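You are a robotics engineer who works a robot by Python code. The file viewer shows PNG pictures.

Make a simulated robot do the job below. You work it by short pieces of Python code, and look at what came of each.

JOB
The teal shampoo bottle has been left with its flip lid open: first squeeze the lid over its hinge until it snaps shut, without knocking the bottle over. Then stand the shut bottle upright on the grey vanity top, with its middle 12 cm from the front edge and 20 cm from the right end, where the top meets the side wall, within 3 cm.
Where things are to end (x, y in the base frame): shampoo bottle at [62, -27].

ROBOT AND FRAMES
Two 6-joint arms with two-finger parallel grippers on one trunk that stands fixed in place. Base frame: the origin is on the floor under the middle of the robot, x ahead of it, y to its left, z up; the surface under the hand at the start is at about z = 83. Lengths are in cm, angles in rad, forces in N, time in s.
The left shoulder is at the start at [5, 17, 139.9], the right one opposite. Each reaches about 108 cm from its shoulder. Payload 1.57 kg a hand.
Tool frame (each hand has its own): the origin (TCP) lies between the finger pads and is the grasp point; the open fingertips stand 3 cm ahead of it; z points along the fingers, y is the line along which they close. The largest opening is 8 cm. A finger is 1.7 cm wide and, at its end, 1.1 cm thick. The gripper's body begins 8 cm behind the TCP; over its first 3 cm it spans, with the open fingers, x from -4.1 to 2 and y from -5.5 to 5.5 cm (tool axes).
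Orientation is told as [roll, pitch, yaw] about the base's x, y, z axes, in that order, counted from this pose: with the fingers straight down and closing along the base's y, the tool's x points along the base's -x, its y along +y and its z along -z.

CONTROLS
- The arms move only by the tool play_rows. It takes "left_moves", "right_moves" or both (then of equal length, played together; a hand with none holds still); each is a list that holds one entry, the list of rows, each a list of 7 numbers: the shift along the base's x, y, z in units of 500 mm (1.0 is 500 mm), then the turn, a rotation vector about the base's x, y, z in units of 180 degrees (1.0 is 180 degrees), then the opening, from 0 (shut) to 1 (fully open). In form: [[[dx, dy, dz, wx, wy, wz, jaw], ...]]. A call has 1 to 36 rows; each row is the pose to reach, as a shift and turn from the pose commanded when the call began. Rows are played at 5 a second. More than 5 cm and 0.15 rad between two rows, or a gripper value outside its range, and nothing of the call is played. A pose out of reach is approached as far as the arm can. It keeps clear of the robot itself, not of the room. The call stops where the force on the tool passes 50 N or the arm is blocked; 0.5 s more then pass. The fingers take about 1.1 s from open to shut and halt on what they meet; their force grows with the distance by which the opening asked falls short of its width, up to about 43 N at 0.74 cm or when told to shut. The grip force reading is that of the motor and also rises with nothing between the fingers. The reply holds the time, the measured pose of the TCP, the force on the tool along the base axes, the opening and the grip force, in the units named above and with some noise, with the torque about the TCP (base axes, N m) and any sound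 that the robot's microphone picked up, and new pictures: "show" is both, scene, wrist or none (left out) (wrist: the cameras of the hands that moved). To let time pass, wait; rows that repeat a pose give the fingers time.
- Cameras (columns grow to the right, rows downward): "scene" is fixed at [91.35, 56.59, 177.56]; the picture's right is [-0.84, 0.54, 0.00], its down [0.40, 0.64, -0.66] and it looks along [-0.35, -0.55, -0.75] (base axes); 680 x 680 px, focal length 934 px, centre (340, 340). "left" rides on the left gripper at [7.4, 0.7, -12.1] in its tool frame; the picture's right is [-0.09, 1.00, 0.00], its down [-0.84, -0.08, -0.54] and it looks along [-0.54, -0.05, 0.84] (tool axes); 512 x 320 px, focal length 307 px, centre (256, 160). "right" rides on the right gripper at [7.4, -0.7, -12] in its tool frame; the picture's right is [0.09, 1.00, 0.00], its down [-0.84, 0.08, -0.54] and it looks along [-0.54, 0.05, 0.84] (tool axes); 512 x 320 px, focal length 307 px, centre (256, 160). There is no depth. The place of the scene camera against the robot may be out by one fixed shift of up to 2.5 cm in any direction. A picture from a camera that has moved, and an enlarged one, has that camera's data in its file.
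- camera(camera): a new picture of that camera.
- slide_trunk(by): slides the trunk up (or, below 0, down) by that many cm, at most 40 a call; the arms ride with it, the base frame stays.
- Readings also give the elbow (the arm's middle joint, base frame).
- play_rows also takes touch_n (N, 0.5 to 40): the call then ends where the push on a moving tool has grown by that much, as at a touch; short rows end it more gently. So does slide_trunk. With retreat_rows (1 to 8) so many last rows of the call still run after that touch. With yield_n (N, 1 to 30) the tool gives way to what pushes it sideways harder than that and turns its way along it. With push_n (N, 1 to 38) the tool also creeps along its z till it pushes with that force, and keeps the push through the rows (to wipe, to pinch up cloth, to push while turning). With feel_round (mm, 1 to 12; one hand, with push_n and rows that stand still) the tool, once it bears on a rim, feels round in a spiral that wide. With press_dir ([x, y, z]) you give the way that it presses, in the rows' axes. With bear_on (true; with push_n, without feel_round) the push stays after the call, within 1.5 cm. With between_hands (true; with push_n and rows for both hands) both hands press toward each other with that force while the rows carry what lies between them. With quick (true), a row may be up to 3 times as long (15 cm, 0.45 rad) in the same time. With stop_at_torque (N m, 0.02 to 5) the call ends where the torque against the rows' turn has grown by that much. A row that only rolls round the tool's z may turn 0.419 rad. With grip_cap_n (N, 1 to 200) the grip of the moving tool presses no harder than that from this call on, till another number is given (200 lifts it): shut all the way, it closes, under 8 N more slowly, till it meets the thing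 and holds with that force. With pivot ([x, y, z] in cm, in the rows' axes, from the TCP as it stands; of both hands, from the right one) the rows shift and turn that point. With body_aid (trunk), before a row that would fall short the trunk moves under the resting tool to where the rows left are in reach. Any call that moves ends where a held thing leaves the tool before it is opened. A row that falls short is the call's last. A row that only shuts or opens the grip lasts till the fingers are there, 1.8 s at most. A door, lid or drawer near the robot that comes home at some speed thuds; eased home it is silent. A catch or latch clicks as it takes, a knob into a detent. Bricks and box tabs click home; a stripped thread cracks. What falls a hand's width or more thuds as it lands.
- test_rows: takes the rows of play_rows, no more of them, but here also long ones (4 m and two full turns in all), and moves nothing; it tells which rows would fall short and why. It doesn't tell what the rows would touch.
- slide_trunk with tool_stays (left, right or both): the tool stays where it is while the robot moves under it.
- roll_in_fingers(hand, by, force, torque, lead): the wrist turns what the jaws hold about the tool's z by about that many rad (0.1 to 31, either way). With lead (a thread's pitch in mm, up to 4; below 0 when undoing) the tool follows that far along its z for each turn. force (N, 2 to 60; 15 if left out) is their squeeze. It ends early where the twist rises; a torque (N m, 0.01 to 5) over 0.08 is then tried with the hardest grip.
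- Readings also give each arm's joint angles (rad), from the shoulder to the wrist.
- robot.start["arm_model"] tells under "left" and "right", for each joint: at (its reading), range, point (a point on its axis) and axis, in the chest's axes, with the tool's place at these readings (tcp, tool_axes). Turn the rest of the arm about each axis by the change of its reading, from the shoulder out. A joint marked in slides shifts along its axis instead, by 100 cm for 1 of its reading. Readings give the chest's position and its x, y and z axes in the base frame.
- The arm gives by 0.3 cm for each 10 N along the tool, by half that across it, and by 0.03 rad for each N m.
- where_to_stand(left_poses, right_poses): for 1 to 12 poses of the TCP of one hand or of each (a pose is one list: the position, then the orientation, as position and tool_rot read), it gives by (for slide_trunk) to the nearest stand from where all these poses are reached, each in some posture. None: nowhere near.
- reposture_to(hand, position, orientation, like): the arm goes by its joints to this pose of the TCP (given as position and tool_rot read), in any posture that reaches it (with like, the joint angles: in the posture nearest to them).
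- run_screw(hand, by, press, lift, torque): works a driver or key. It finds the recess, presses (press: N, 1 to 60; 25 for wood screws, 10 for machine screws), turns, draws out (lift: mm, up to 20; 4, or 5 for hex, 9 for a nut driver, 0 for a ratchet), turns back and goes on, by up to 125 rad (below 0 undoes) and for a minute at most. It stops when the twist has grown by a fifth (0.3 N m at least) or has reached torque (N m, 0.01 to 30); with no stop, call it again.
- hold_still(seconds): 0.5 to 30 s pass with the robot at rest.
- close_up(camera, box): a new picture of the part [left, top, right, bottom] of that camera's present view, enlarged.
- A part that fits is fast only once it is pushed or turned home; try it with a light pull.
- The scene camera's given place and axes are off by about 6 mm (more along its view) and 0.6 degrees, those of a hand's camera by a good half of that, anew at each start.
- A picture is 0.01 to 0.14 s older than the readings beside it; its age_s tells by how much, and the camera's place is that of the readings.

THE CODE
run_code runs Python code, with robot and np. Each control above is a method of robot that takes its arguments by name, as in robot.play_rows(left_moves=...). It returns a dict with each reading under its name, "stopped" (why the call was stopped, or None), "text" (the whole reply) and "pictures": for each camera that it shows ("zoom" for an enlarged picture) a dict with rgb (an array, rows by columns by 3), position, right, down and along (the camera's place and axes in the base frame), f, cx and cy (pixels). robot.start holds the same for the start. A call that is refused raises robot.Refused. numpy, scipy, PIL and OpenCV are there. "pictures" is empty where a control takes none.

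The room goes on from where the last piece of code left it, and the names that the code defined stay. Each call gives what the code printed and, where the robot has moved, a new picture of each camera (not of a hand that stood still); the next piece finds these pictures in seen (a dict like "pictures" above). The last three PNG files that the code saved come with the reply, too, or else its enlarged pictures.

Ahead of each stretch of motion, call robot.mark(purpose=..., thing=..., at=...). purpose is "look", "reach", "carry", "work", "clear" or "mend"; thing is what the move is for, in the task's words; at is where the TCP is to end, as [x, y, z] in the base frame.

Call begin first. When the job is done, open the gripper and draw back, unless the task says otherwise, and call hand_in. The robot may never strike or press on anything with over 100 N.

Request:
begin()

```text
The code runs in /workdir/runs/start0.
time: 0.0
left_position: [69.22, 38.89, 117.72]
left_tool_rot: [0.001, 0.0, -0.001]
left_contact_force: [-0.4, -0.1, 0.1]
left_ft_torque: [-0.02, 0.02, 0.01]
left_grip_width: 7.99
left_gripper_force: 0.0
left_joint angles: [0.328, 0.0, 0.131, 0.147, 0.0, -1.571, -0.328]
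left_elbow: [59.63, 35.57, 139.96]
right_position: [72.86, -19.7, 117.68]
right_tool_rot: [-0.001, -0.002, 0.001]
right_contact_force: [-0.2, -1.0, -0.1]
right_ft_torque: [0.01, -0.04, 0.01]
right_grip_width: 7.98
right_gripper_force: 0.1
right_joint angles: [0.042, 0.0, 0.124, 0.154, 0.0, -1.571, -0.042]
right_elbow: [62.76, -19.23, 140.02]
trunk travel left (down, up): [-90.4, 6.6]
chest position: [0.14, 0.11, 139.74]
chest axes: [[1.0, 0.0, -0.0007], [0.0, 1.0, -0.0003], [0.0007, 0.0003, 1.0]]
at 0 s; pictures: scene, right, left
```

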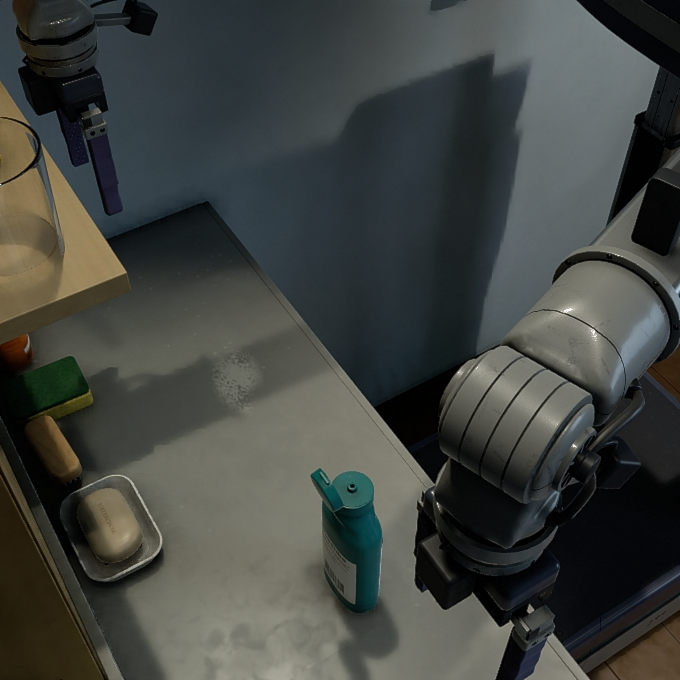

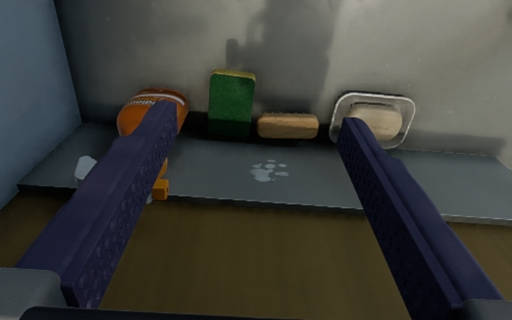

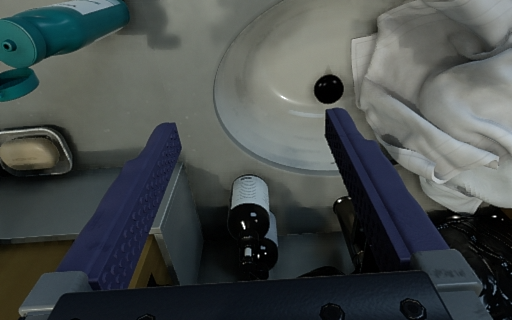

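```python
from PIL import Image
import json
s=robot.start
print(s.keys())
for k,p in s['pictures'].items():
    print(k,{a:(b if a!='rgb' else b.shape) for a,b in p.items()})
print(s['arm_model'])
r=robot.close_up(camera='scene',box=[280,450,450,620])
z1=r['pictures']['zoom']; print({a:(b if a!='rgb' else b.shape) for a,b in z1.items()})
Image.fromarray(z1['rgb']).save('z1.png')
r=robot.close_up(camera='scene',box=[295,455,395,555])
z2=r['pictures']['zoom']
Image.fromarray(z2['rgb']).save('z2.png')
r=robot.close_up(camera='left',box=[0,0,170,110])
z3=r['pictures']['zoom'];print({a:(b if a!='rgb' else b.shape) for a,b in z3.items()})
Image.fromarray(z3['rgb']).save('z3.png')
```

```text
dict_keys(['stopped', 'text', 'time', 'left_position', 'left_tool_rot', 'left_contact_force', 'left_ft_torque', 'left_grip_width', 'left_gripper_force', 'left_joint angles', 'left_elbow', 'right_position', 'right_tool_rot', 'right_contact_force', 'right_ft_torque', 'right_grip_width', 'right_gripper_force', 'right_joint angles', 'right_elbow', 'trunk travel left (down, up)', 'chest position', 'chest axes', 'pictures', 'arm_model'])
scene {'position': array([ 91.35,  56.59, 177.56]), 'right': array([-0.8442,  0.5361,  0.    ]), 'down': array([ 0.4043,  0.6366, -0.6568]), 'along': array([-0.3521, -0.5544, -0.7541]), 'f': 933.9, 'cx': 340.0, 'cy': 340.0, 'age_s': 0.085, 'rgb': (680, 680, 3)}
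right {'position': array([ 65.46, -20.53, 129.77]), 'right': array([-0.094 ,  0.9955, -0.0014]), 'down': array([0.8373, 0.0797, 0.541 ]), 'along': array([ 0.5387,  0.0497, -0.8411]), 'f': 306.7, 'cx': 256.0, 'cy': 160.0, 'age_s': 0.096, 'rgb': (320, 512, 3)}
left {'position': array([ 61.94,  39.52, 129.94]), 'right': array([ 9.300e-02,  9.957e-01, -3.000e-04]), 'down': array([ 0.8367, -0.078 ,  0.5421]), 'along': array([ 0.5398, -0.0506, -0.8403]), 'f': 306.7, 'cx': 256.0, 'cy': 160.0, 'age_s': 0.072, 'rgb': (320, 512, 3)}
{'left': {'at': [0.32847, 0.0, 0.1309, 0.14678, 0.0, -1.5708, -0.32847], 'range': [[-1.8675, 1.8675], [0.0, 0.0], [0.0, 0.24435], [0.0, 0.24435], [-2.86234, 2.86234], [-2.00713, 2.00713], [-3.00197, 3.00197]], 'point': [[4.91, 16.97, -10.92], [4.9, 16.96, 0.08], [43.8, 30.22, 0.11], [59.59, 35.6, 0.12], [59.59, 35.6, 0.12], [69.06, 38.82, 0.13], [69.06, 38.83, -6.37]], 'axis': [[-0.0007, -0.0003, 1.0], [0.0, 0.0, 0.0], [0.9466, 0.3226, 0.0008], [0.9466, 0.3226, 0.0008], [-0.9466, -0.3226, -0.0008], [0.3225, -0.9466, -0.0001], [-0.0007, -0.0003, 1.0]], 'slides': [False, False, True, True, False, False, False], 'tcp': [69.07, 38.83, -21.87], 'tool_axes': [[-1.0, 0.0, -0.0007], [0.0, 1.0, 0.0003], [0.0007, 0.0003, -1.0]]}, 'right': {'at': [0.04241, 0.0, 0.12374, 0.15376, 0.0, -1.5708, -0.04241], 'range': [[-1.8675, 1.8675], [0.0, 0.0], [0.0, 0.24435], [0.0, 0.24435], [-2.86234, 2.86234], [-2.00713, 2.00713], [-3.00197, 3.00197]], 'point': [[4.91, -17.03, -10.93], [4.9, -17.04, 0.07], [45.24, -18.75, 0.1], [62.61, -19.48, 0.11], [62.61, -19.48, 0.11], [72.6, -19.9, 0.11], [72.6, -19.9, -6.39]], 'axis': [[0.0007, 0.0003, -1.0], [0.0, 0.0, 0.0], [0.9991, -0.0423, 0.0007], [0.9991, -0.0423, 0.0007], [0.9991, -0.0423, 0.0007], [-0.0423, -0.9991, -0.0002], [0.0007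, 0.0002, -1.0]], 'slides': [False, False, True, True, False, False, False], 'tcp': [72.61, -19.9, -21.89], 'tool_axes': [[-1.0, -0.0001, -0.0007], [-0.0001, 1.0, 0.0002], [0.0007, 0.0002, -1.0]]}}
{'position': array([ 91.35,  56.59, 177.56]), 'right': array([-0.8442,  0.5361,  0.    ]), 'down': array([ 0.4043,  0.6366, -0.6568]), 'along': array([-0.3521, -0.5544, -0.7541]), 'f': 3735.6, 'cx': 240.0, 'cy': -440.0, 'age_s': 0.085, 'rgb': (680, 680, 3)}
{'position': array([ 61.94,  39.52, 129.94]), 'right': array([ 9.300e-02,  9.957e-01, -3.000e-04]), 'down': array([ 0.8367, -0.078 ,  0.5421]), 'along': array([ 0.5398, -0.0506, -0.8403]), 'f': 892.4, 'cx': 744.7, 'cy': 465.5, 'age_s': 0.072, 'rgb': (320, 512, 3)}
at 0 s; pictures: z1.png, z2.png, z3.png
```

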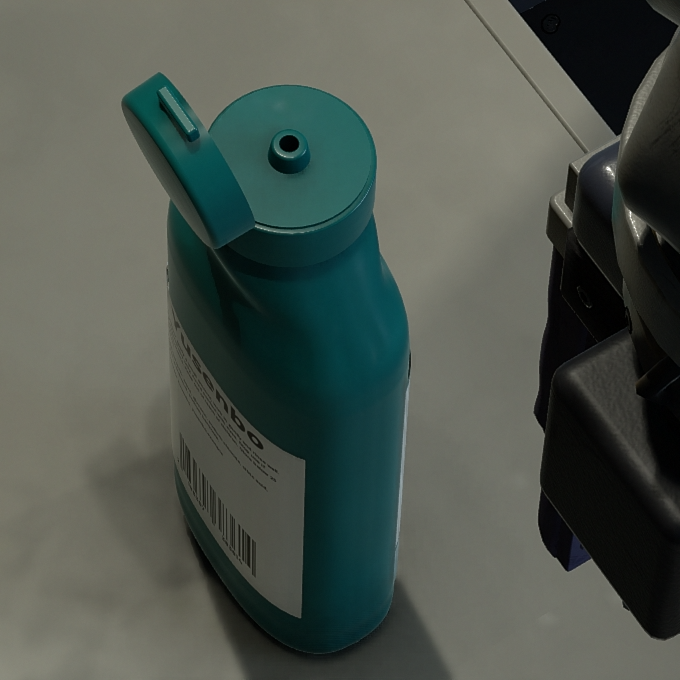

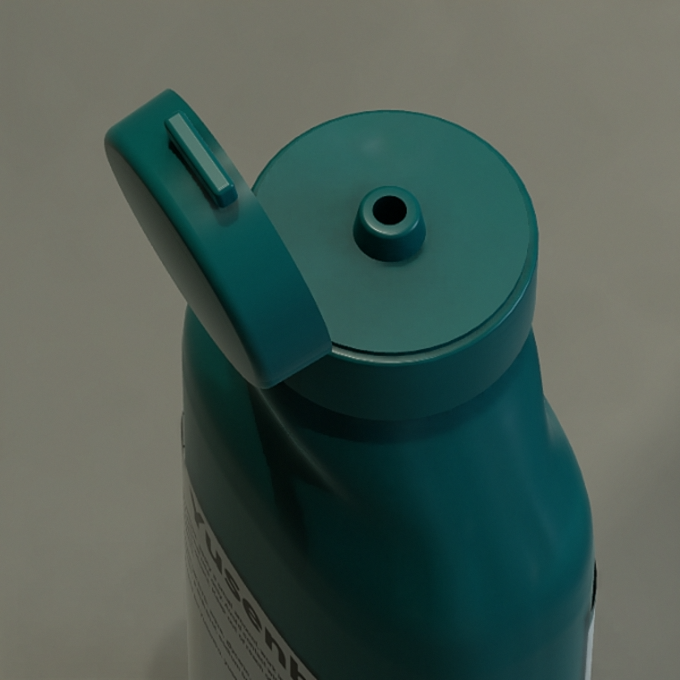

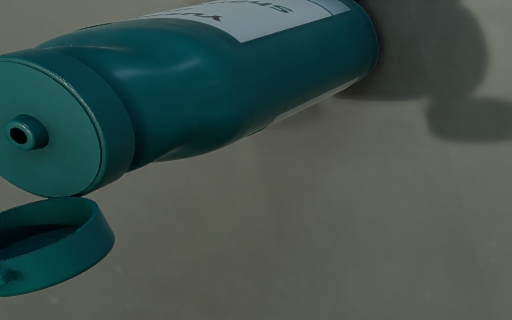

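```python
def ray(p,u,v):
    d=np.array(p['along'])+np.array(p['right'])*(u-p['cx'])/p['f']+np.array(p['down'])*(v-p['cy'])/p['f']
    return np.array(p['position'],float),d/np.linalg.norm(d)
def onz(p,u,v,z):
    o,d=ray(p,u,v); return o+d*(z-o[2])/d[2]
def tri(*obs):
    A=np.zeros((3,3));b=np.zeros(3);R=[]
    for p,u,v in obs:
        o,d=ray(p,u,v);M=np.eye(3)-np.outer(d,d);A+=M;b+=M@o;R.append((o,M))
    x=np.linalg.solve(A,b)
    return x,[round(float(np.linalg.norm(M@(x-o))),2) for o,M in R]
def proj(p,X):
    X=np.atleast_2d(X)-np.array(p['position'])
    z=X@np.array(p['along'])
    return np.stack([p['cx']+p['f']*(X@np.array(p['right']))/z,p['cy']+p['f']*(X@np.array(p['down']))/z],1)
np.set_printoptions(precision=2,suppress=True)
S=s['pictures']['scene'];L=s['pictures']['left'];Rr=s['pictures']['right']
print('nozzle',tri((z1,289,143),(z3,18,134)))
print('soap',tri((S,110,522),(L,28,153),(Rr,376,121)))
print('soap',tri((L,28,153),(Rr,376,121)))
print('sponge corner',tri((S,72,356),(Rr,210,73)), tri((S,90,390),(Rr,255,79)))
for uv in [(208,202),(375,408),(585,675),(110,238),(360,612),(130,290)]:
    print(uv,onz(S,*uv,83))
r=robot.close_up(camera='scene',box=[0,80,340,420]);Image.fromarray(r['pictures']['zoom']['rgb']).save('a.png')
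r=robot.close_up(camera='scene',box=[0,340,340,680]);Image.fromarray(r['pictures']['zoom']['rgb']).save('b.png')
r=robot.close_up(camera='scene',box=[340,340,680,680]);Image.fromarray(r['pictures']['zoom']['rgb']).save('c.png')
```

```text
nozzle (array([ 65.69,  18.31, 103.82]), [0.28, 0.28])
soap (array([84.47, -0.51, 87.11]), [0.52, 0.38, 0.46])
soap (array([84.41, -0.24, 86.88]), [0.3, 0.3])
sponge corner (array([ 79.1 , -25.83,  87.02]), [0.09, 0.09]) (array([ 79.32, -19.46,  87.08]), [0.07, 0.07])
(208, 202) [ 49.25 -47.64  83.  ]
(375, 408) [49.57 -0.95 83.  ]
(585, 675) [50.41 38.88 83.  ]
(110, 238) [ 65.25 -48.17  83.  ]
(360, 612) [66.1  20.83 83.  ]
(130, 290) [ 67.16 -36.67  83.  ]
at 0 s; pictures: a.png, b.png, c.png
```

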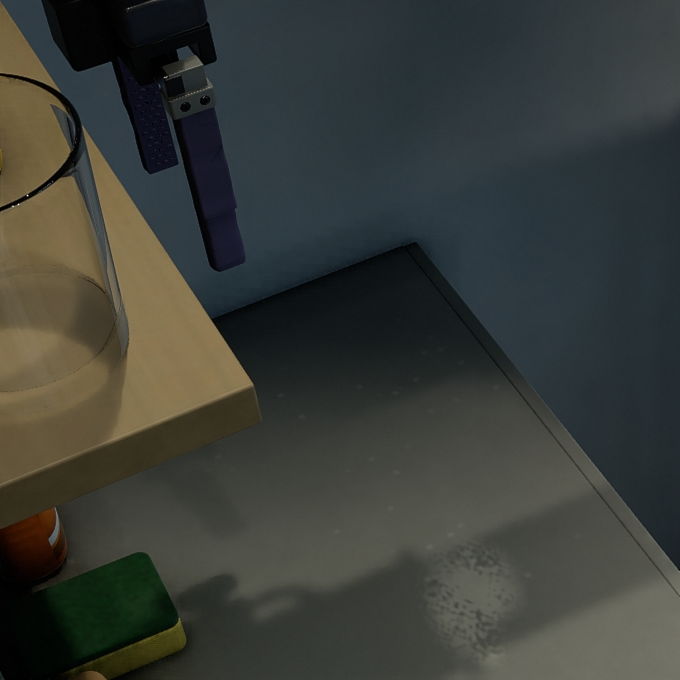

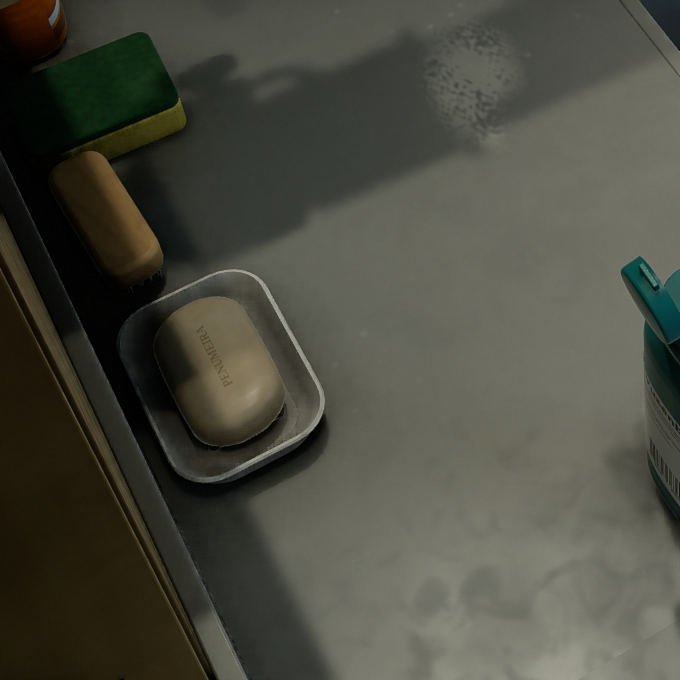

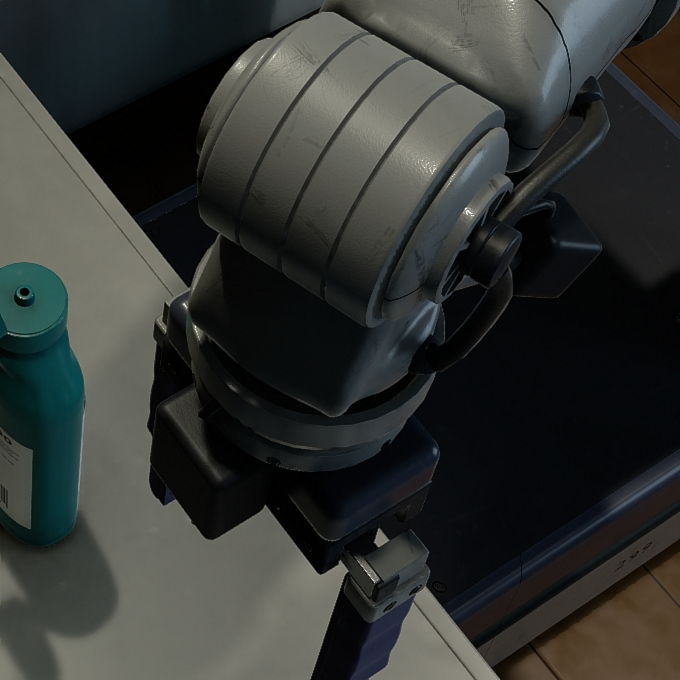

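```python
r=robot.close_up(camera='left',box=[200,120,512,315]);Image.fromarray(r['pictures']['zoom']['rgb']).resize((1024,640)).point(lambda v:int(255*(v/255)**0.6)).save('a.png')
r=robot.close_up(camera='left',box=[0,20,136,105]);z4=r['pictures']['zoom'];Image.fromarray(z4['rgb']).resize((1024,640),Image.BICUBIC).point(lambda v:int(255*(v/255)**0.6)).save('b.png')
Image.fromarray(S['rgb']).resize((1020,1020),Image.BICUBIC).point(lambda v:int(255*(v/255)**0.6)).save('c.png')
for nm,kw in [('left -3',dict(left_moves=[[[0,0,-0.06,0,0,0,1]]])),('left -10',dict(left_moves=[[[0,0,-0.2,0,0,0,1]]])),('both -10',dict(left_moves=[[[0,0,-0.2,0,0,0,1]]],right_moves=[[[0,0,-0.2,0,0,0,1]]])),('both -30',dict(left_moves=[[[0,0,-0.6,0,0,0,1]]],right_moves=[[[0,0,-0.6,0,0,0,1]]]))]:
    try:
        r=robot.test_rows(**kw);print(nm,r['text'])
    except robot.Refused as e: print(nm,'refused',e)
```

```text
left -3 left hand would fall short: row 1 (row 1: the arm can't take that pose from this posture; short by 3.0 cm and 0.0 rad; no clear posture reaches the last pose from here; with body_aid the robot looks for a place from which the rows are in reach)
left -10 left hand would fall short: row 1 (row 1: the arm can't take that pose from this posture; short by 10.0 cm and 0.0 rad; the last pose is in reach with the trunk moved by -10.0 cm; with body_aid the robot looks for a place from which the rows are in reach)
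both -10 left hand would fall short: row 1 (row 1: the arm can't take that pose from this posture; short by 10.0 cm and 0.0 rad; the last pose is in reach with the trunk moved by -10.0 cm; with body_aid the robot looks for a place from which the rows are in reach)
right hand would fall short: row 1 (row 1: the arm can't take that pose from this posture; short by 10.0 cm and 0.0 rad; the last pose is in reach with the trunk moved by -10.0 cm; with body_aid the robot looks for a place from which the rows are in reach)
both -30 left hand would fall short: row 1 (row 1: the arm can't take that pose from this posture; short by 30.0 cm and 0.0 rad; the last pose is in reach with the trunk moved by -30.0 cm; with body_aid the robot looks for a place from which the rows are in reach)
right hand would fall short: row 1 (row 1: the arm can't take that pose from this posture; short by 30.0 cm and 0.0 rad; the last pose is in reach with the trunk moved by -30.0 cm; with body_aid the robot looks for a place from which the rows are in reach)
at 0 s; pictures: scene, a.png, b.png, c.png
```

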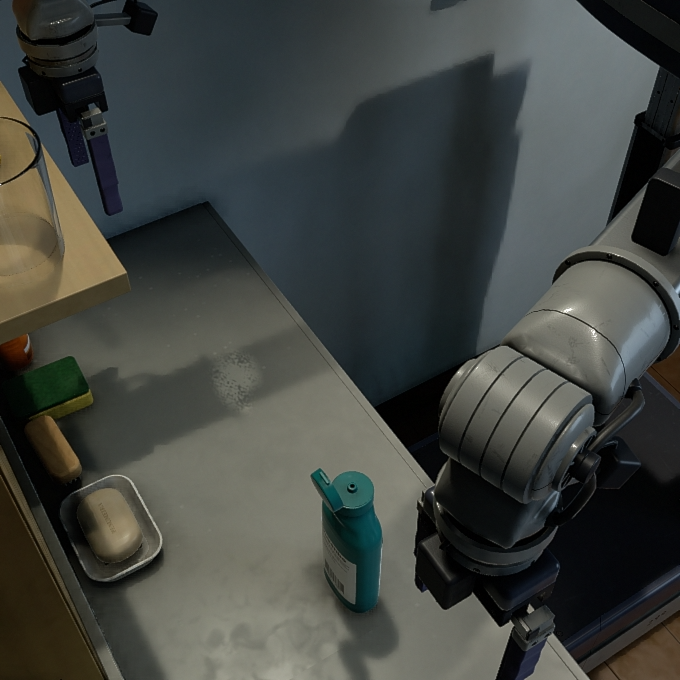

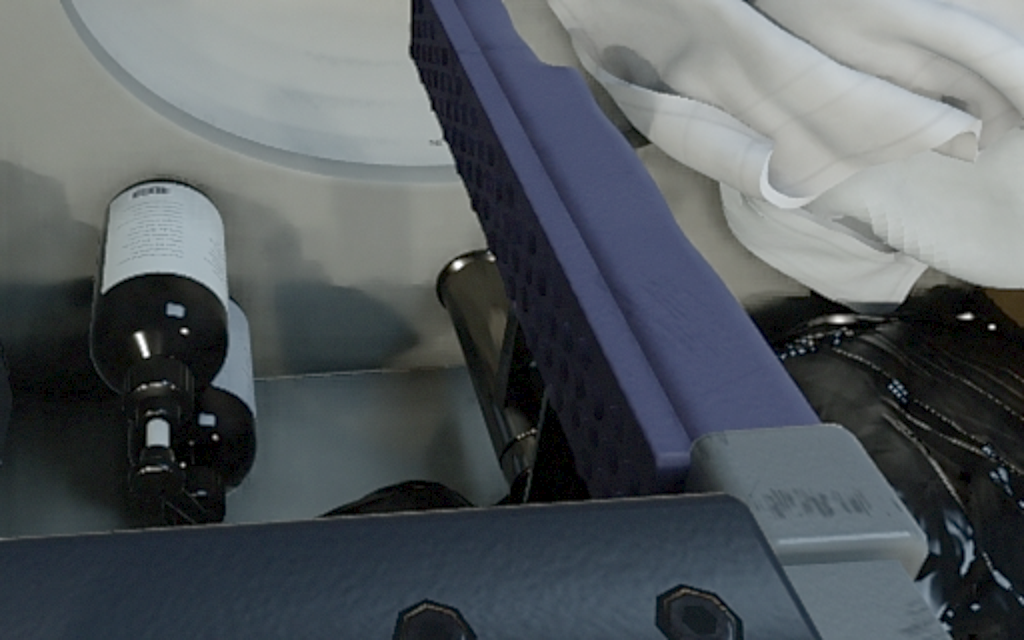

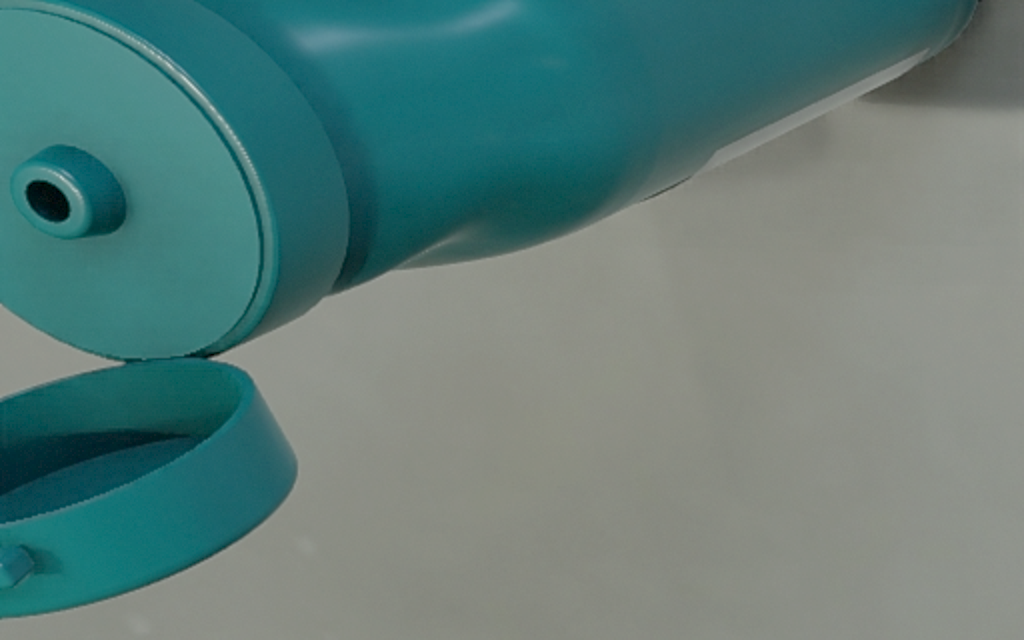

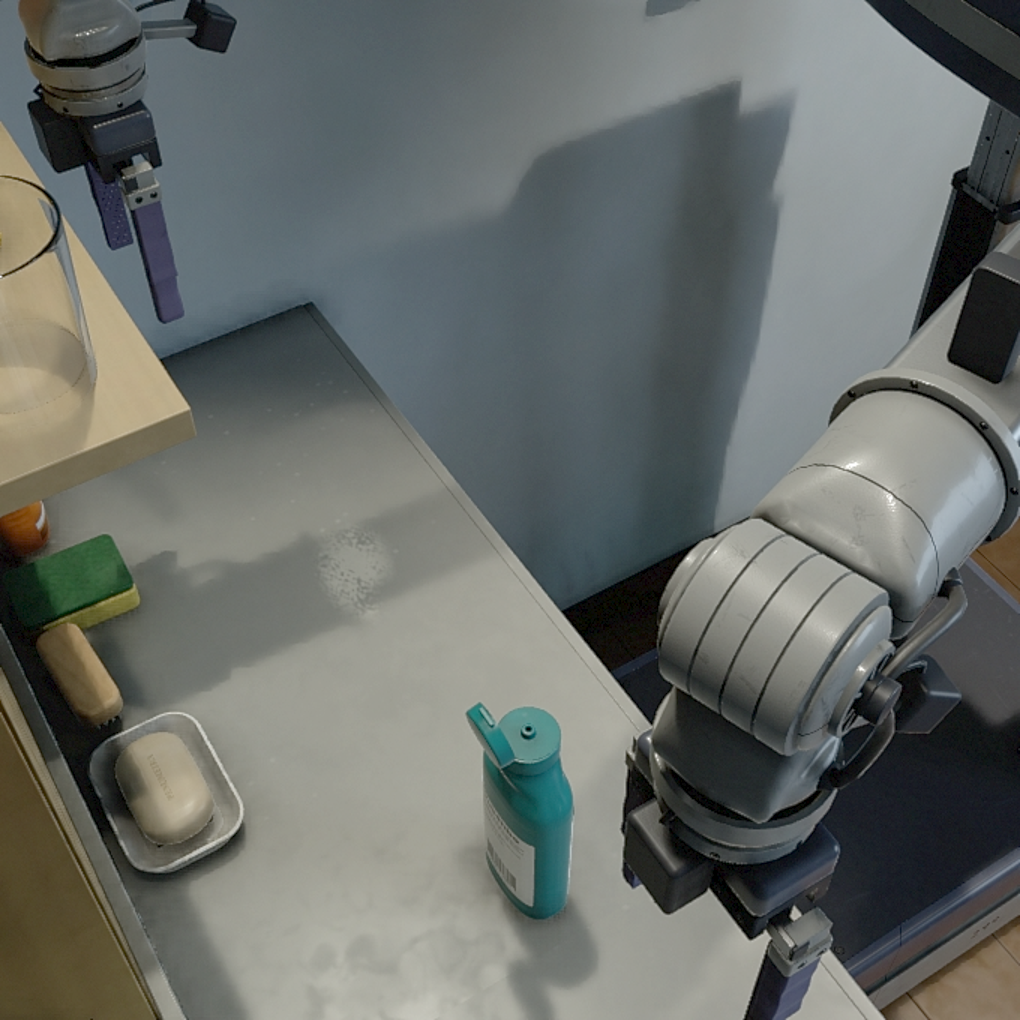

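```python
from scipy.spatial.transform import Rotation as Rot, Slerp
from scipy.optimize import least_squares
import cv2
def show(p,name,curves=(),scale=1,g=0.6):
    im=(255*(p['rgb']/255.)**g).astype(np.uint8)
    im=cv2.resize(im,None,fx=scale,fy=scale,interpolation=cv2.INTER_CUBIC)
    for c in curves:
        for u,v in proj(p,c)*scale:
            if abs(u)<5000 and abs(v)<5000: cv2.circle(im,(int(round(u)),int(round(v))),1,(255,0,0),-1)
    Image.fromarray(im).save(name)
zf=robot.close_up(camera='scene',box=[40,110,153,223])['pictures']['zoom']
P=np.array(s['right_position'])
pts=[P+[dx,dy,-3] for dx in(-.85,.85) for dy in (-5.1,-4,4,5.1)]
show(zf,'a.png',[np.array(pts)])
zb=robot.close_up(camera='scene',box=[295,520,408,633])['pictures']['zoom']
show(zb,'b.png')
# cap rim points
print('cap scene',[onz(z2,u,v,103.2) for u,v in [(388,111),(532,230),(400,353),(335,345),(262,180),(300,138),(480,145),(500,310)]])
def fitc(P):
    P=np.array(P)[:,:2]; r=least_squares(lambda q:np.linalg.norm(P-q[:2],axis=1)-q[2],[*P.mean(0),2]);return r.x,r.fun
print(fitc([onz(z2,u,v,103.2) for u,v in [(388,111),(532,230),(400,353),(335,345),(262,180),(300,138),(480,145),(500,310)]]))
print(fitc([onz(z4,u/2,v/2,103.2) for u,v in [(10,10),(100,27),(180,82),(240,170),(260,250),(235,325),(160,357),(70,345),(5,308)]]))
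print('hinge',onz(z4,165/2,358/2,103.15))
print('tab end',tri((z2,224,190),(z4,10/2,572/2)))
for z in (106.5,107): print('tab',onz(z2,172,118,z),onz(z2,224,190,z))
print('faucet',onz(L,350,205,83),'disp',onz(L,250,190,83))
```

```text
cap scene [array([ 64.46,  16.36, 103.2 ]), array([ 63.84,  19.02, 103.2 ]), array([ 66.41,  19.67, 103.2 ]), array([ 67.08,  19.1 , 103.2 ]), array([ 66.52,  16.37, 103.2 ]), array([ 65.72,  16.08, 103.2 ]), array([ 63.69,  17.5 , 103.2 ]), array([ 64.9 ,  19.84, 103.2 ])]
(array([65.5 , 18.  ,  1.92]), array([ 0.02,  0.03, -0.02,  0.  , -0.  ,  0.01, -0.04,  0.01]))
(array([65.84, 18.53,  1.89]), array([-0.06,  0.03,  0.05, -0.  , -0.01, -0.01, -0.03,  0.02,  0.02]))
hinge [ 67.72  18.51 103.15]
tab end (array([ 68.64,  18.88, 107.5 ]), [0.31, 0.31])
tab [ 68.12  16.71 106.5 ] [ 68.13  18.02 106.5 ]
tab [ 68.28  16.99 107.  ] [ 68.29  18.29 107.  ]
faucet [104.57  54.52  83.  ] disp [98.9  34.89 83.  ]
at 0 s; pictures: a.png, b.png
```

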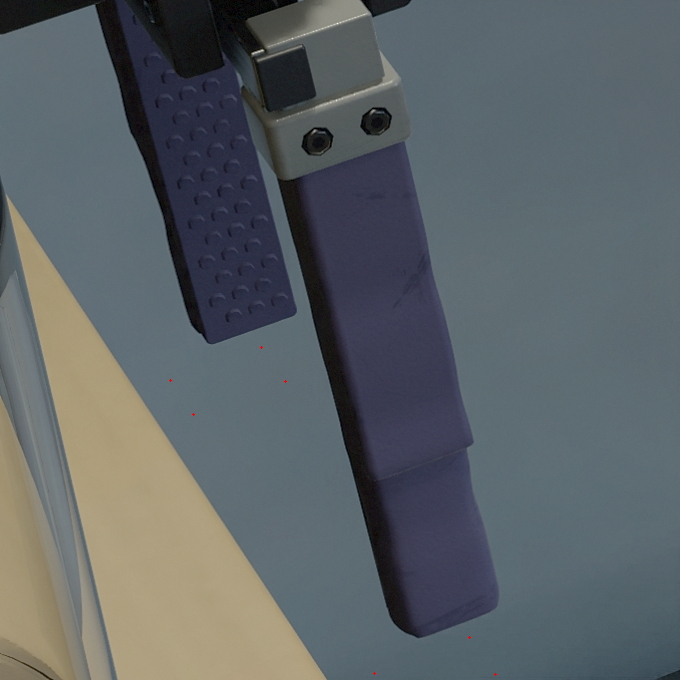

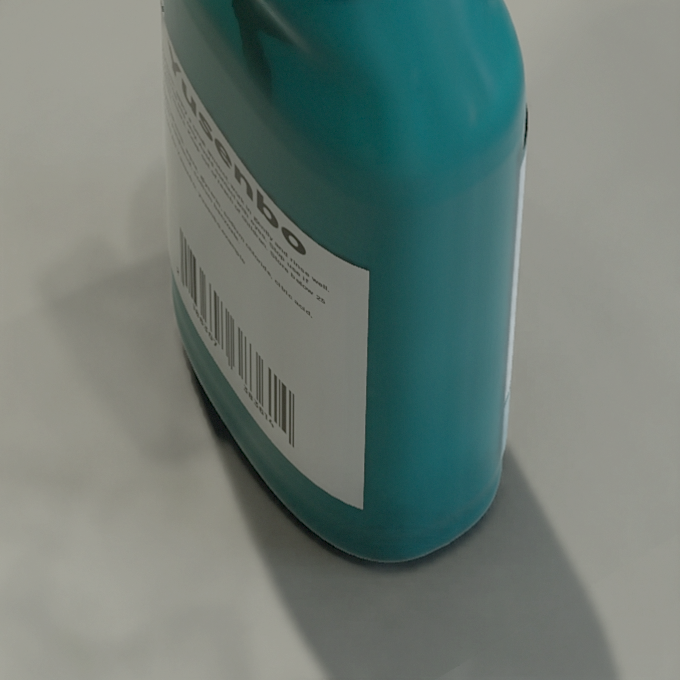

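```python
AM=s['arm_model']; CH0=np.array(s['chest position'])
def fk(h,q):
    m=AM[h]; p=np.array(m['tcp'],float); R=np.array(m['tool_axes'],float).T
    for i in range(6,-1,-1):
        a=np.array(m['axis'][i],float); d=q[i]-m['at'][i]
        if np.linalg.norm(a)<.5: continue
        a/=np.linalg.norm(a)
        if m['slides'][i]: p=p+a*100*d
        else:
            Q=Rot.from_rotvec(a*d).as_matrix(); o=np.array(m['point'][i]); p=o+Q@(p-o); R=Q@R
    return p+CH0,R
def q7(x): return np.array([x[0],0,x[1]/2,x[1]/2,x[2],x[3],x[4]])
def x5(q): return np.array([q[0],q[2]+q[3],q[4],q[5],q[6]])
def ik(h,pxy,R,x0):
    def f(x):
        p,Q=fk(h,q7(x)); return np.r_[p[:2]-np.array(pxy)[:2],20*Rot.from_matrix(Q@R.T).as_rotvec()]
    r=least_squares(f,x0); return r.x,np.abs(r.fun).max()
R0=np.diag([-1.,1,-1])
def Rof(rpy): return Rot.from_euler('xyz',rpy).as_matrix()@R0
def toolR(head,tilt,camtop):
    hd,t=np.radians([head,tilt]); z=np.array([np.cos(hd)*np.cos(t),np.sin(hd)*np.cos(t),-np.sin(t)])
    x=np.array([np.cos(hd)*np.sin(t),np.sin(hd)*np.sin(t),np.cos(t)])*(1 if camtop else -1)
    return np.stack([x,np.cross(z,x),z],1)
def mkrows(p0,Ra,poses):
    return [[[*map(float,(p-p0)/50),*map(float,Rot.from_matrix(R@Ra.T).as_rotvec()/np.pi),float(j)] for p,R,j in poses]]
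def ease(n,a=0.25):
    t=np.linspace(0,1,1001); v=np.minimum(1,np.minimum(t,1-t)/a); c=np.cumsum(v); c/=c[-1]
    return np.interp(np.arange(1,n+1)/n,t,c)
def steps(rows):
    a=np.array([[0]*7]+rows[0]); 
    return np.linalg.norm(np.diff(a[:,:3],axis=0),axis=1).max()*50, max((Rot.from_rotvec(a[i+1,3:6]*np.pi)*Rot.from_rotvec(a[i,3:6]*np.pi).inv()).magnitude() for i in range(len(a)-1))
xl0=x5(AM['left']['at']); xr0=x5(AM['right']['at'])
xl1,e=ik('left',[72.4,20.5],toolR(-90,1.5,True),xl0); print(xl1,e)
xr1,e=ik('right',[65.75,7.0],toolR(90,35,False),xr0); print(xr1,e)
print(ik('right',[65.75,18.4],toolR(90,35,False),xr1), ik('right',[62,-27],toolR(20,35,False),xr1), ik('left',[65.2,20.5],toolR(-90,5,True),xl1))
n=22;u=ease(n)
PL=[(*fk('left',q7(xl0+(xl1-xl0)*t)),max(0,1-1.3*t)) for t in u]
PR=[(*fk('right',q7(xr0+(xr1-xr0)*t)),1) for t in u]
rl=mkrows(*fk('left',q7(xl0)),PL); rr=mkrows(*fk('right',q7(xr0)),PR)
print(steps(rl),steps(rr))
for a,b in list(zip(PL,PR))[::3]: print(a[0],b[0],b[0]-22*b[1][:,2])
print(robot.test_rows(left_moves=rl,right_moves=rr)['text'])
```

```text
[ 0.36  0.32  1.54 -1.93  1.56] 1.4210854715202004e-14
[-0.1   0.21  0.96 -1.49 -1.51] 1.4210854715202004e-14
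(array([-0.28,  0.23,  0.94, -1.34, -1.41]), np.float64(1.4210854715202004e-14)) (array([ 0.39,  0.03,  0.76, -0.92, -1.  ]), np.float64(1.4210854715202004e-14)) (array([ 0.4 ,  0.25,  1.48, -1.97,  1.53]), np.float64(2.842170943040401e-14))
(np.float64(1.953039421066313), 0.14481976671105218) (np.float64(1.8614075229522271), 0.11262912148603871)
[ 69.25  38.76 117.87] [ 72.73 -19.62 117.85] [ 72.7  -19.74 139.85]
[ 69.81  36.18 118.09] [ 72.39 -17.08 117.93] [ 72.17 -18.94 139.85]
[ 70.93  31.14 119.68] [ 71.55 -11.96 118.52] [ 71.05 -17.35 139.85]
[ 71.95  26.46 122.97] [ 70.42  -6.69 119.79] [ 69.81 -15.7  139.85]
[ 72.62  22.94 127.56] [ 69.08  -1.75 121.66] [ 68.53 -14.11 139.85]
[ 72.81  20.89 133.02] [ 67.55   2.75 124.08] [ 67.21 -12.59 139.85]
[ 72.57  20.42 137.72] [ 66.21   6.   126.4 ] [ 66.12 -11.41 139.85]
[ 72.4   20.5  139.29] [ 65.75   7.   127.23] [ 65.75 -11.02 139.85]
every row is in reach
at 0 s; pictures: scene
```

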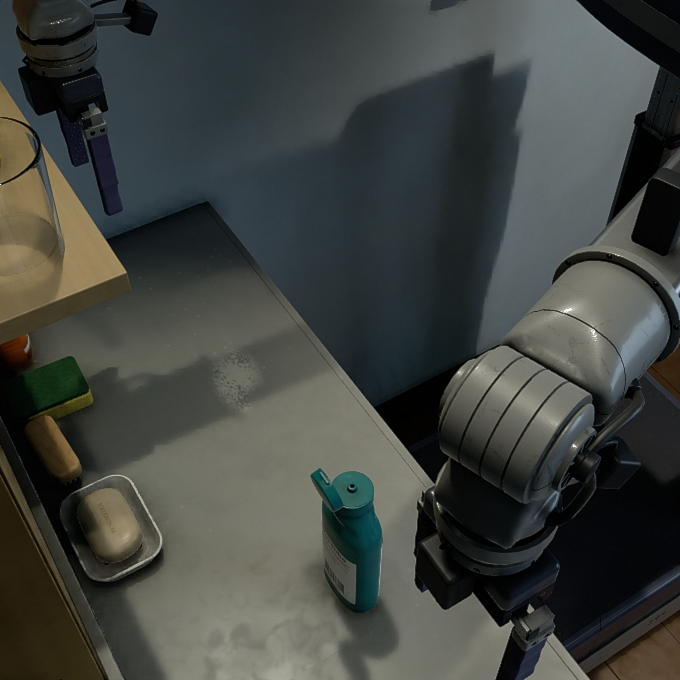

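```python
robot.mark(purpose='reach',thing='shampoo bottle',at=[65.75,18.4,94.4])
r=robot.play_rows(left_moves=rl,right_moves=rr); print(r['text'])
```

```text
time: 5.7
left_position: [72.41, 20.35, 139.33]
left_tool_rot: [-0.07, 1.548, 1.503]
left_contact_force: [-0.5, 0.4, 0.7]
left_ft_torque: [-0.02, 0.0, 0.0]
left_grip_width: 0.0
left_gripper_force: 33.0
left_joint angles: [0.361, 0.0, 0.152, 0.166, 1.546, -1.929, 1.56]
left_elbow: [62.75, 38.87, 139.79]
right_position: [65.74, 6.93, 127.1]
right_tool_rot: [0.002, -0.96, 1.568]
right_contact_force: [0.0, -0.3, 0.5]
right_ft_torque: [-0.02, 0.0, 0.01]
right_grip_width: 7.98
right_gripper_force: 0.1
right_joint angles: [-0.096, 0.0, 0.091, 0.119, 0.958, -1.491, -1.515]
right_elbow: [55.73, -12.0, 139.92]
left joints allow a turn about the tool's z of: [4.538, -1.396]
right joints allow a turn about the tool's z of: [4.538, -1.396]
trunk travel left (down, up): [-90.4, 6.6]
chest position: [0.13, 0.12, 139.72]
chest axes: [[1.0, 0.0, -0.0006], [0.0, 1.0, -0.0004], [0.0006, 0.0004, 1.0]]
at 6 s; pictures: scene, right, left
```

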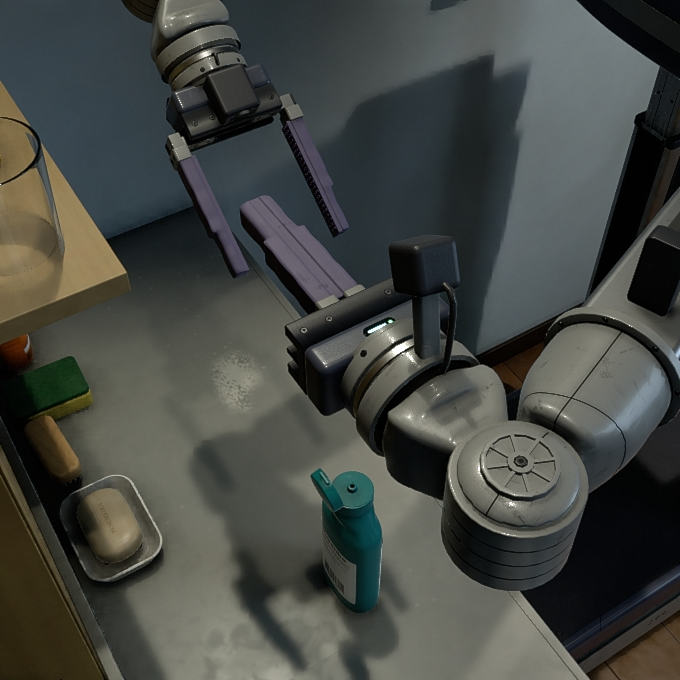

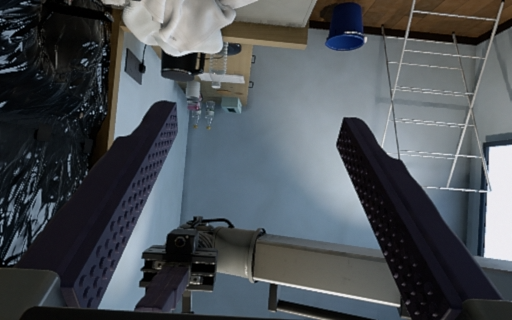

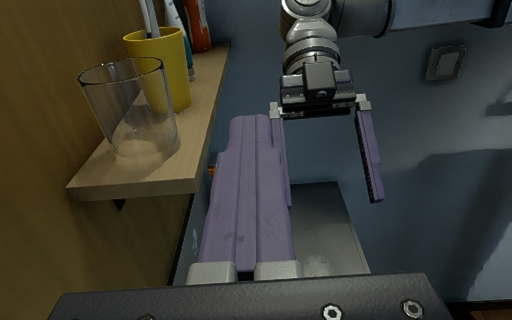

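```python
print('lid back',onz(z4,10/2,617/2,107),onz(z2,125,170,106.8))
seenA=dict(seen); rA=r
r=robot.slide_trunk(by=-32.8); print(r['text'])
```

```text
lid back [ 69.34  18.53 107.  ] [ 69.15  17.23 106.8 ]
time: 10.1
left_position: [72.25, 20.39, 106.46]
left_tool_rot: [-0.064, 1.546, 1.509]
left_contact_force: [-0.2, -0.5, -0.6]
left_ft_torque: [-0.02, -0.02, -0.02]
left_grip_width: 0.0
left_gripper_force: 33.2
left_joint angles: [0.361, 0.0, 0.152, 0.166, 1.545, -1.929, 1.56]
left_elbow: [62.88, 38.46, 107.12]
right_position: [65.62, 6.9, 94.37]
right_tool_rot: [0.002, -0.96, 1.568]
right_contact_force: [-0.1, 0.0, 0.0]
right_ft_torque: [0.03, 0.0, 0.03]
right_grip_width: 7.98
right_gripper_force: 0.1
right_joint angles: [-0.096, 0.0, 0.091, 0.119, 0.958, -1.491, -1.515]
right_elbow: [55.67, -12.23, 107.1]
trunk travel left (down, up): [-57.6, 39.4]
chest position: [0.11, 0.06, 107.09]
chest axes: [[1.0, 0.0, -0.0007], [0.0, 1.0, -0.0004], [0.0007, 0.0004, 1.0]]
at 10 s; pictures: scene, right, left
```

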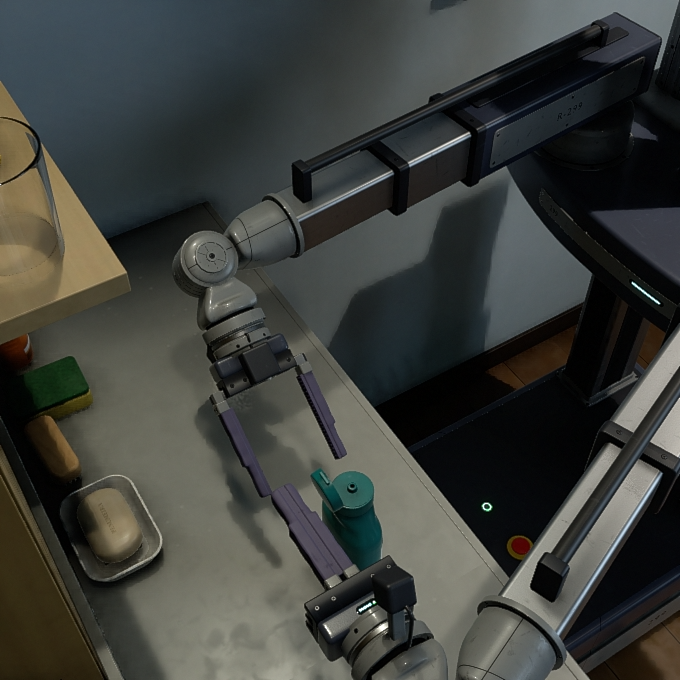

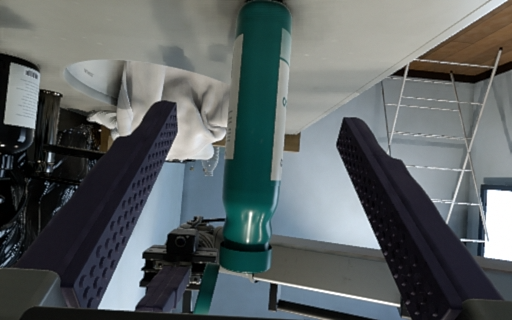

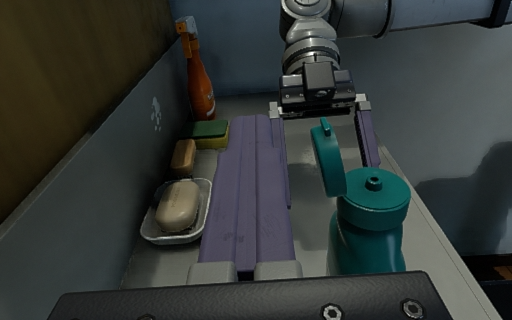

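```python
seenB=dict(seen); rB=r
zl=robot.close_up(camera='left',box=[210,100,434,240])['pictures']['zoom']
zr=robot.close_up(camera='right',box=[130,200,322,320])['pictures']['zoom']
def circ(c,rad,n=40): t=np.linspace(0,2*np.pi,n); return np.array(c)+np.stack([rad*np.cos(t),rad*np.sin(t),0*t],1)
def tips(rr,h):
    p=np.array(rr[h+'_position']);R=Rof(rr[h+'_tool_rot']);w=rr[h+'_grip_width']/2
    return np.array([p+R@[dx,dy,3] for dx in(-.85,.85) for dy in(-w-1.1,-w,w,w+1.1)])
cv=[circ([65.75,18.4,103.2],1.92),np.array([[65.75,18.4,103.8]]),tips(r,'left'),tips(r,'right')]
show(zl,'a.png',cv,2);show(zr,'b.png',cv,2);show(seen['right'],'c.png',cv+[np.array([[65.75+d,18.4,z] for z in np.arange(83,104,.5) for d in (-2.2,0,2.2)])],2)
```

```text
at 10 s; pictures: a.png, b.png, c.png
```

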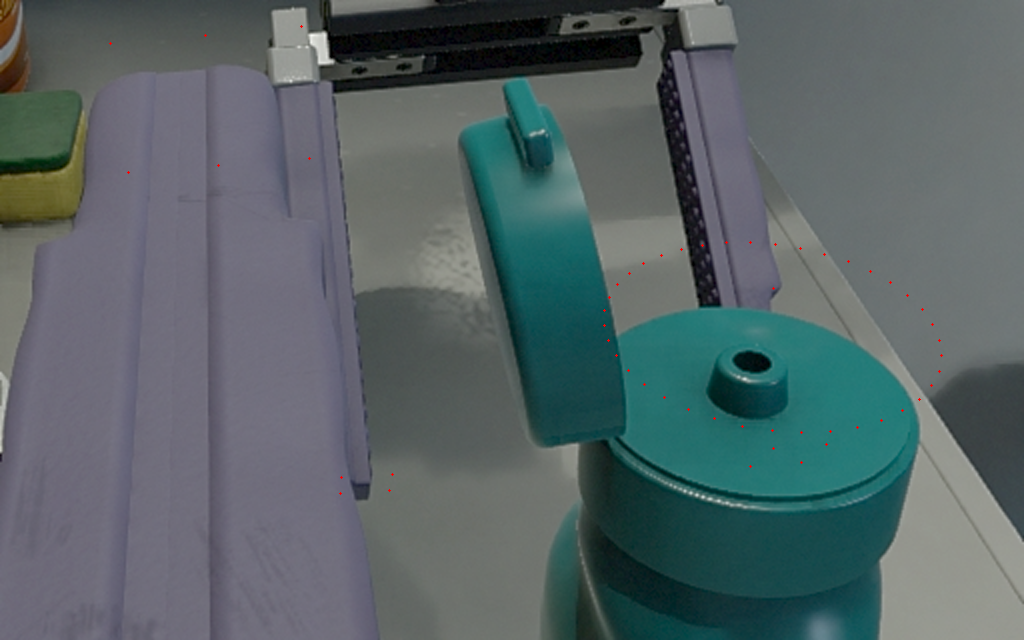

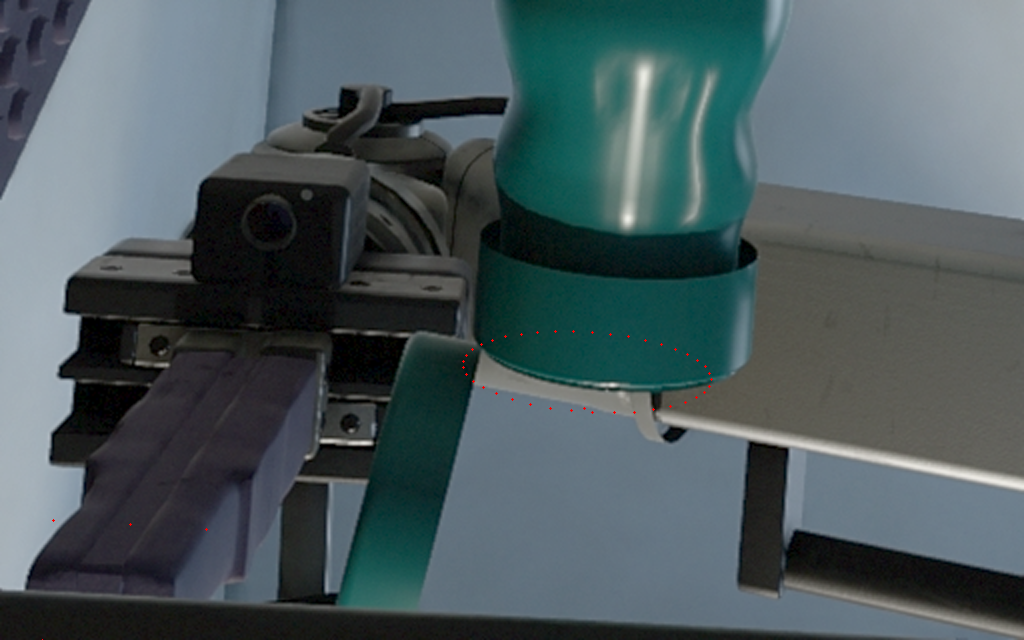

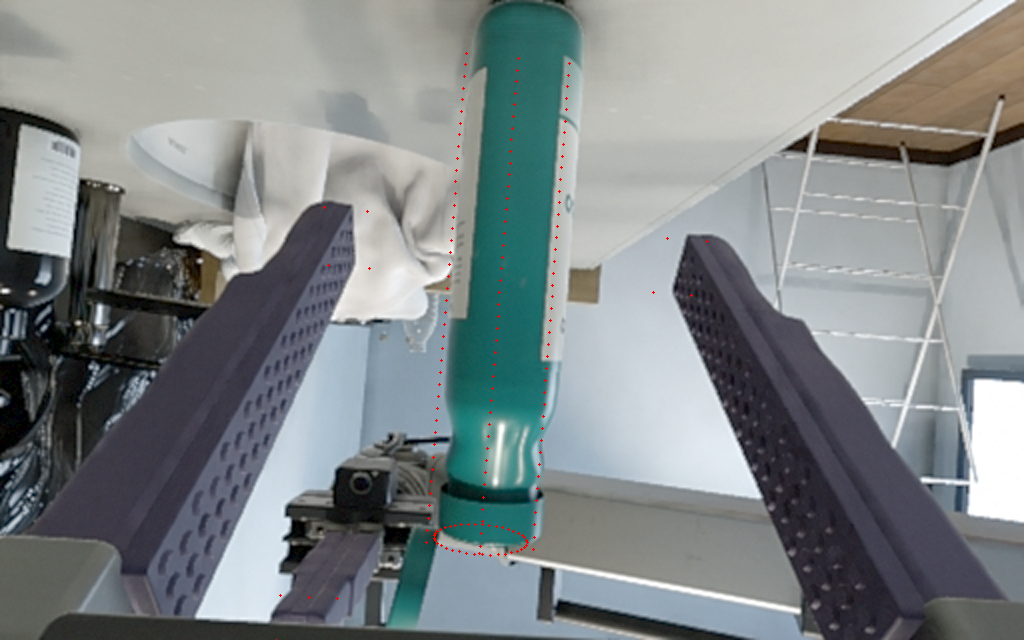

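```python
for k in ('left','right'): print({a:b for a,b in seen[k].items() if a!='rgb'})
print('nozzle L+L0',tri((zl,751/2,361/2),(z3,18,134)))
print('nozzle L+scene',tri((zl,751/2,361/2),(z1,289,143)))
print('deck centre L+R',tri((zl,748/2,394/2),(zr,614/2,345/2)))
print('deck centre all',tri((zl,748/2,394/2),(zr,614/2,345/2),(z2,389,233),(z4,82/2,190/2)))
print('deck centre R+L0',tri((zr,614/2,345/2),(z4,82/2,190/2)))
print('deck centre R+S',tri((zr,614/2,345/2),(z2,389,233)))
# fingertips seen from two cameras
Rb=seen['right'];Lb=seen['left'];Sb=seen['scene']
print('left tip top centre',tri((zl,181/2,70/2),(Sb,282,486)))
print('right far finger inner top corner',tri((Rb,354/2,258/2),(zl,371/2,482/2)),tips(r,'right'))
zs=robot.close_up(camera='scene',box=[245,410,385,550])['pictures']['zoom']
show(zs,'a.png',cv,1.5)
zs2=robot.close_up(camera='right',box=[130,70,386,230])['pictures']['zoom']
show(zs2,'b.png',cv,2)
```

```text
{'position': array([ 71.54,  32.2 , 113.97]), 'right': array([-1.  , -0.  , -0.09]), 'down': array([ 0.08,  0.56, -0.82]), 'along': array([ 0.05, -0.83, -0.56]), 'f': 306.7, 'cx': 256.0, 'cy': 160.0, 'age_s': 0.084}
{'position': array([66.39, -7.22, 95.1 ]), 'right': array([-1.  , -0.05, -0.08]), 'down': array([-0.08,  0.03,  1.  ]), 'along': array([-0.05,  1.  , -0.04]), 'f': 306.7, 'cx': 256.0, 'cy': 160.0, 'age_s': 0.074}
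nozzle L+L0 (array([ 65.84,  17.92, 102.58]), [0.23, 0.23])
nozzle L+scene (array([ 64.91,  16.7 , 101.33]), [0.26, 0.26])
deck centre L+R (array([ 65.65,  18.53, 102.59]), [0.38, 0.38])
deck centre all (array([ 65.62,  18.02, 102.51]), [0.54, 0.3, 0.43, 0.33])
deck centre R+L0 (array([ 65.63,  18.31, 102.83]), [0.27, 0.27])
deck centre R+S (array([ 65.36,  17.74, 102.63]), [0.04, 0.04])
left tip top centre (array([ 72.22,  16.36, 106.57]), [0.47, 0.47])
right far finger inner top corner (array([70.05,  9.79, 93.09]), [0.02, 0.02]) [[70.71  9.84 93.34]
 [69.61  9.84 93.34]
 [61.63  9.85 93.35]
 [60.53  9.85 93.35]
 [70.71  8.86 91.95]
 [69.61  8.87 91.95]
 [61.63  8.87 91.96]
 [60.53  8.88 91.96]]
at 10 s; pictures: a.png, b.png
```

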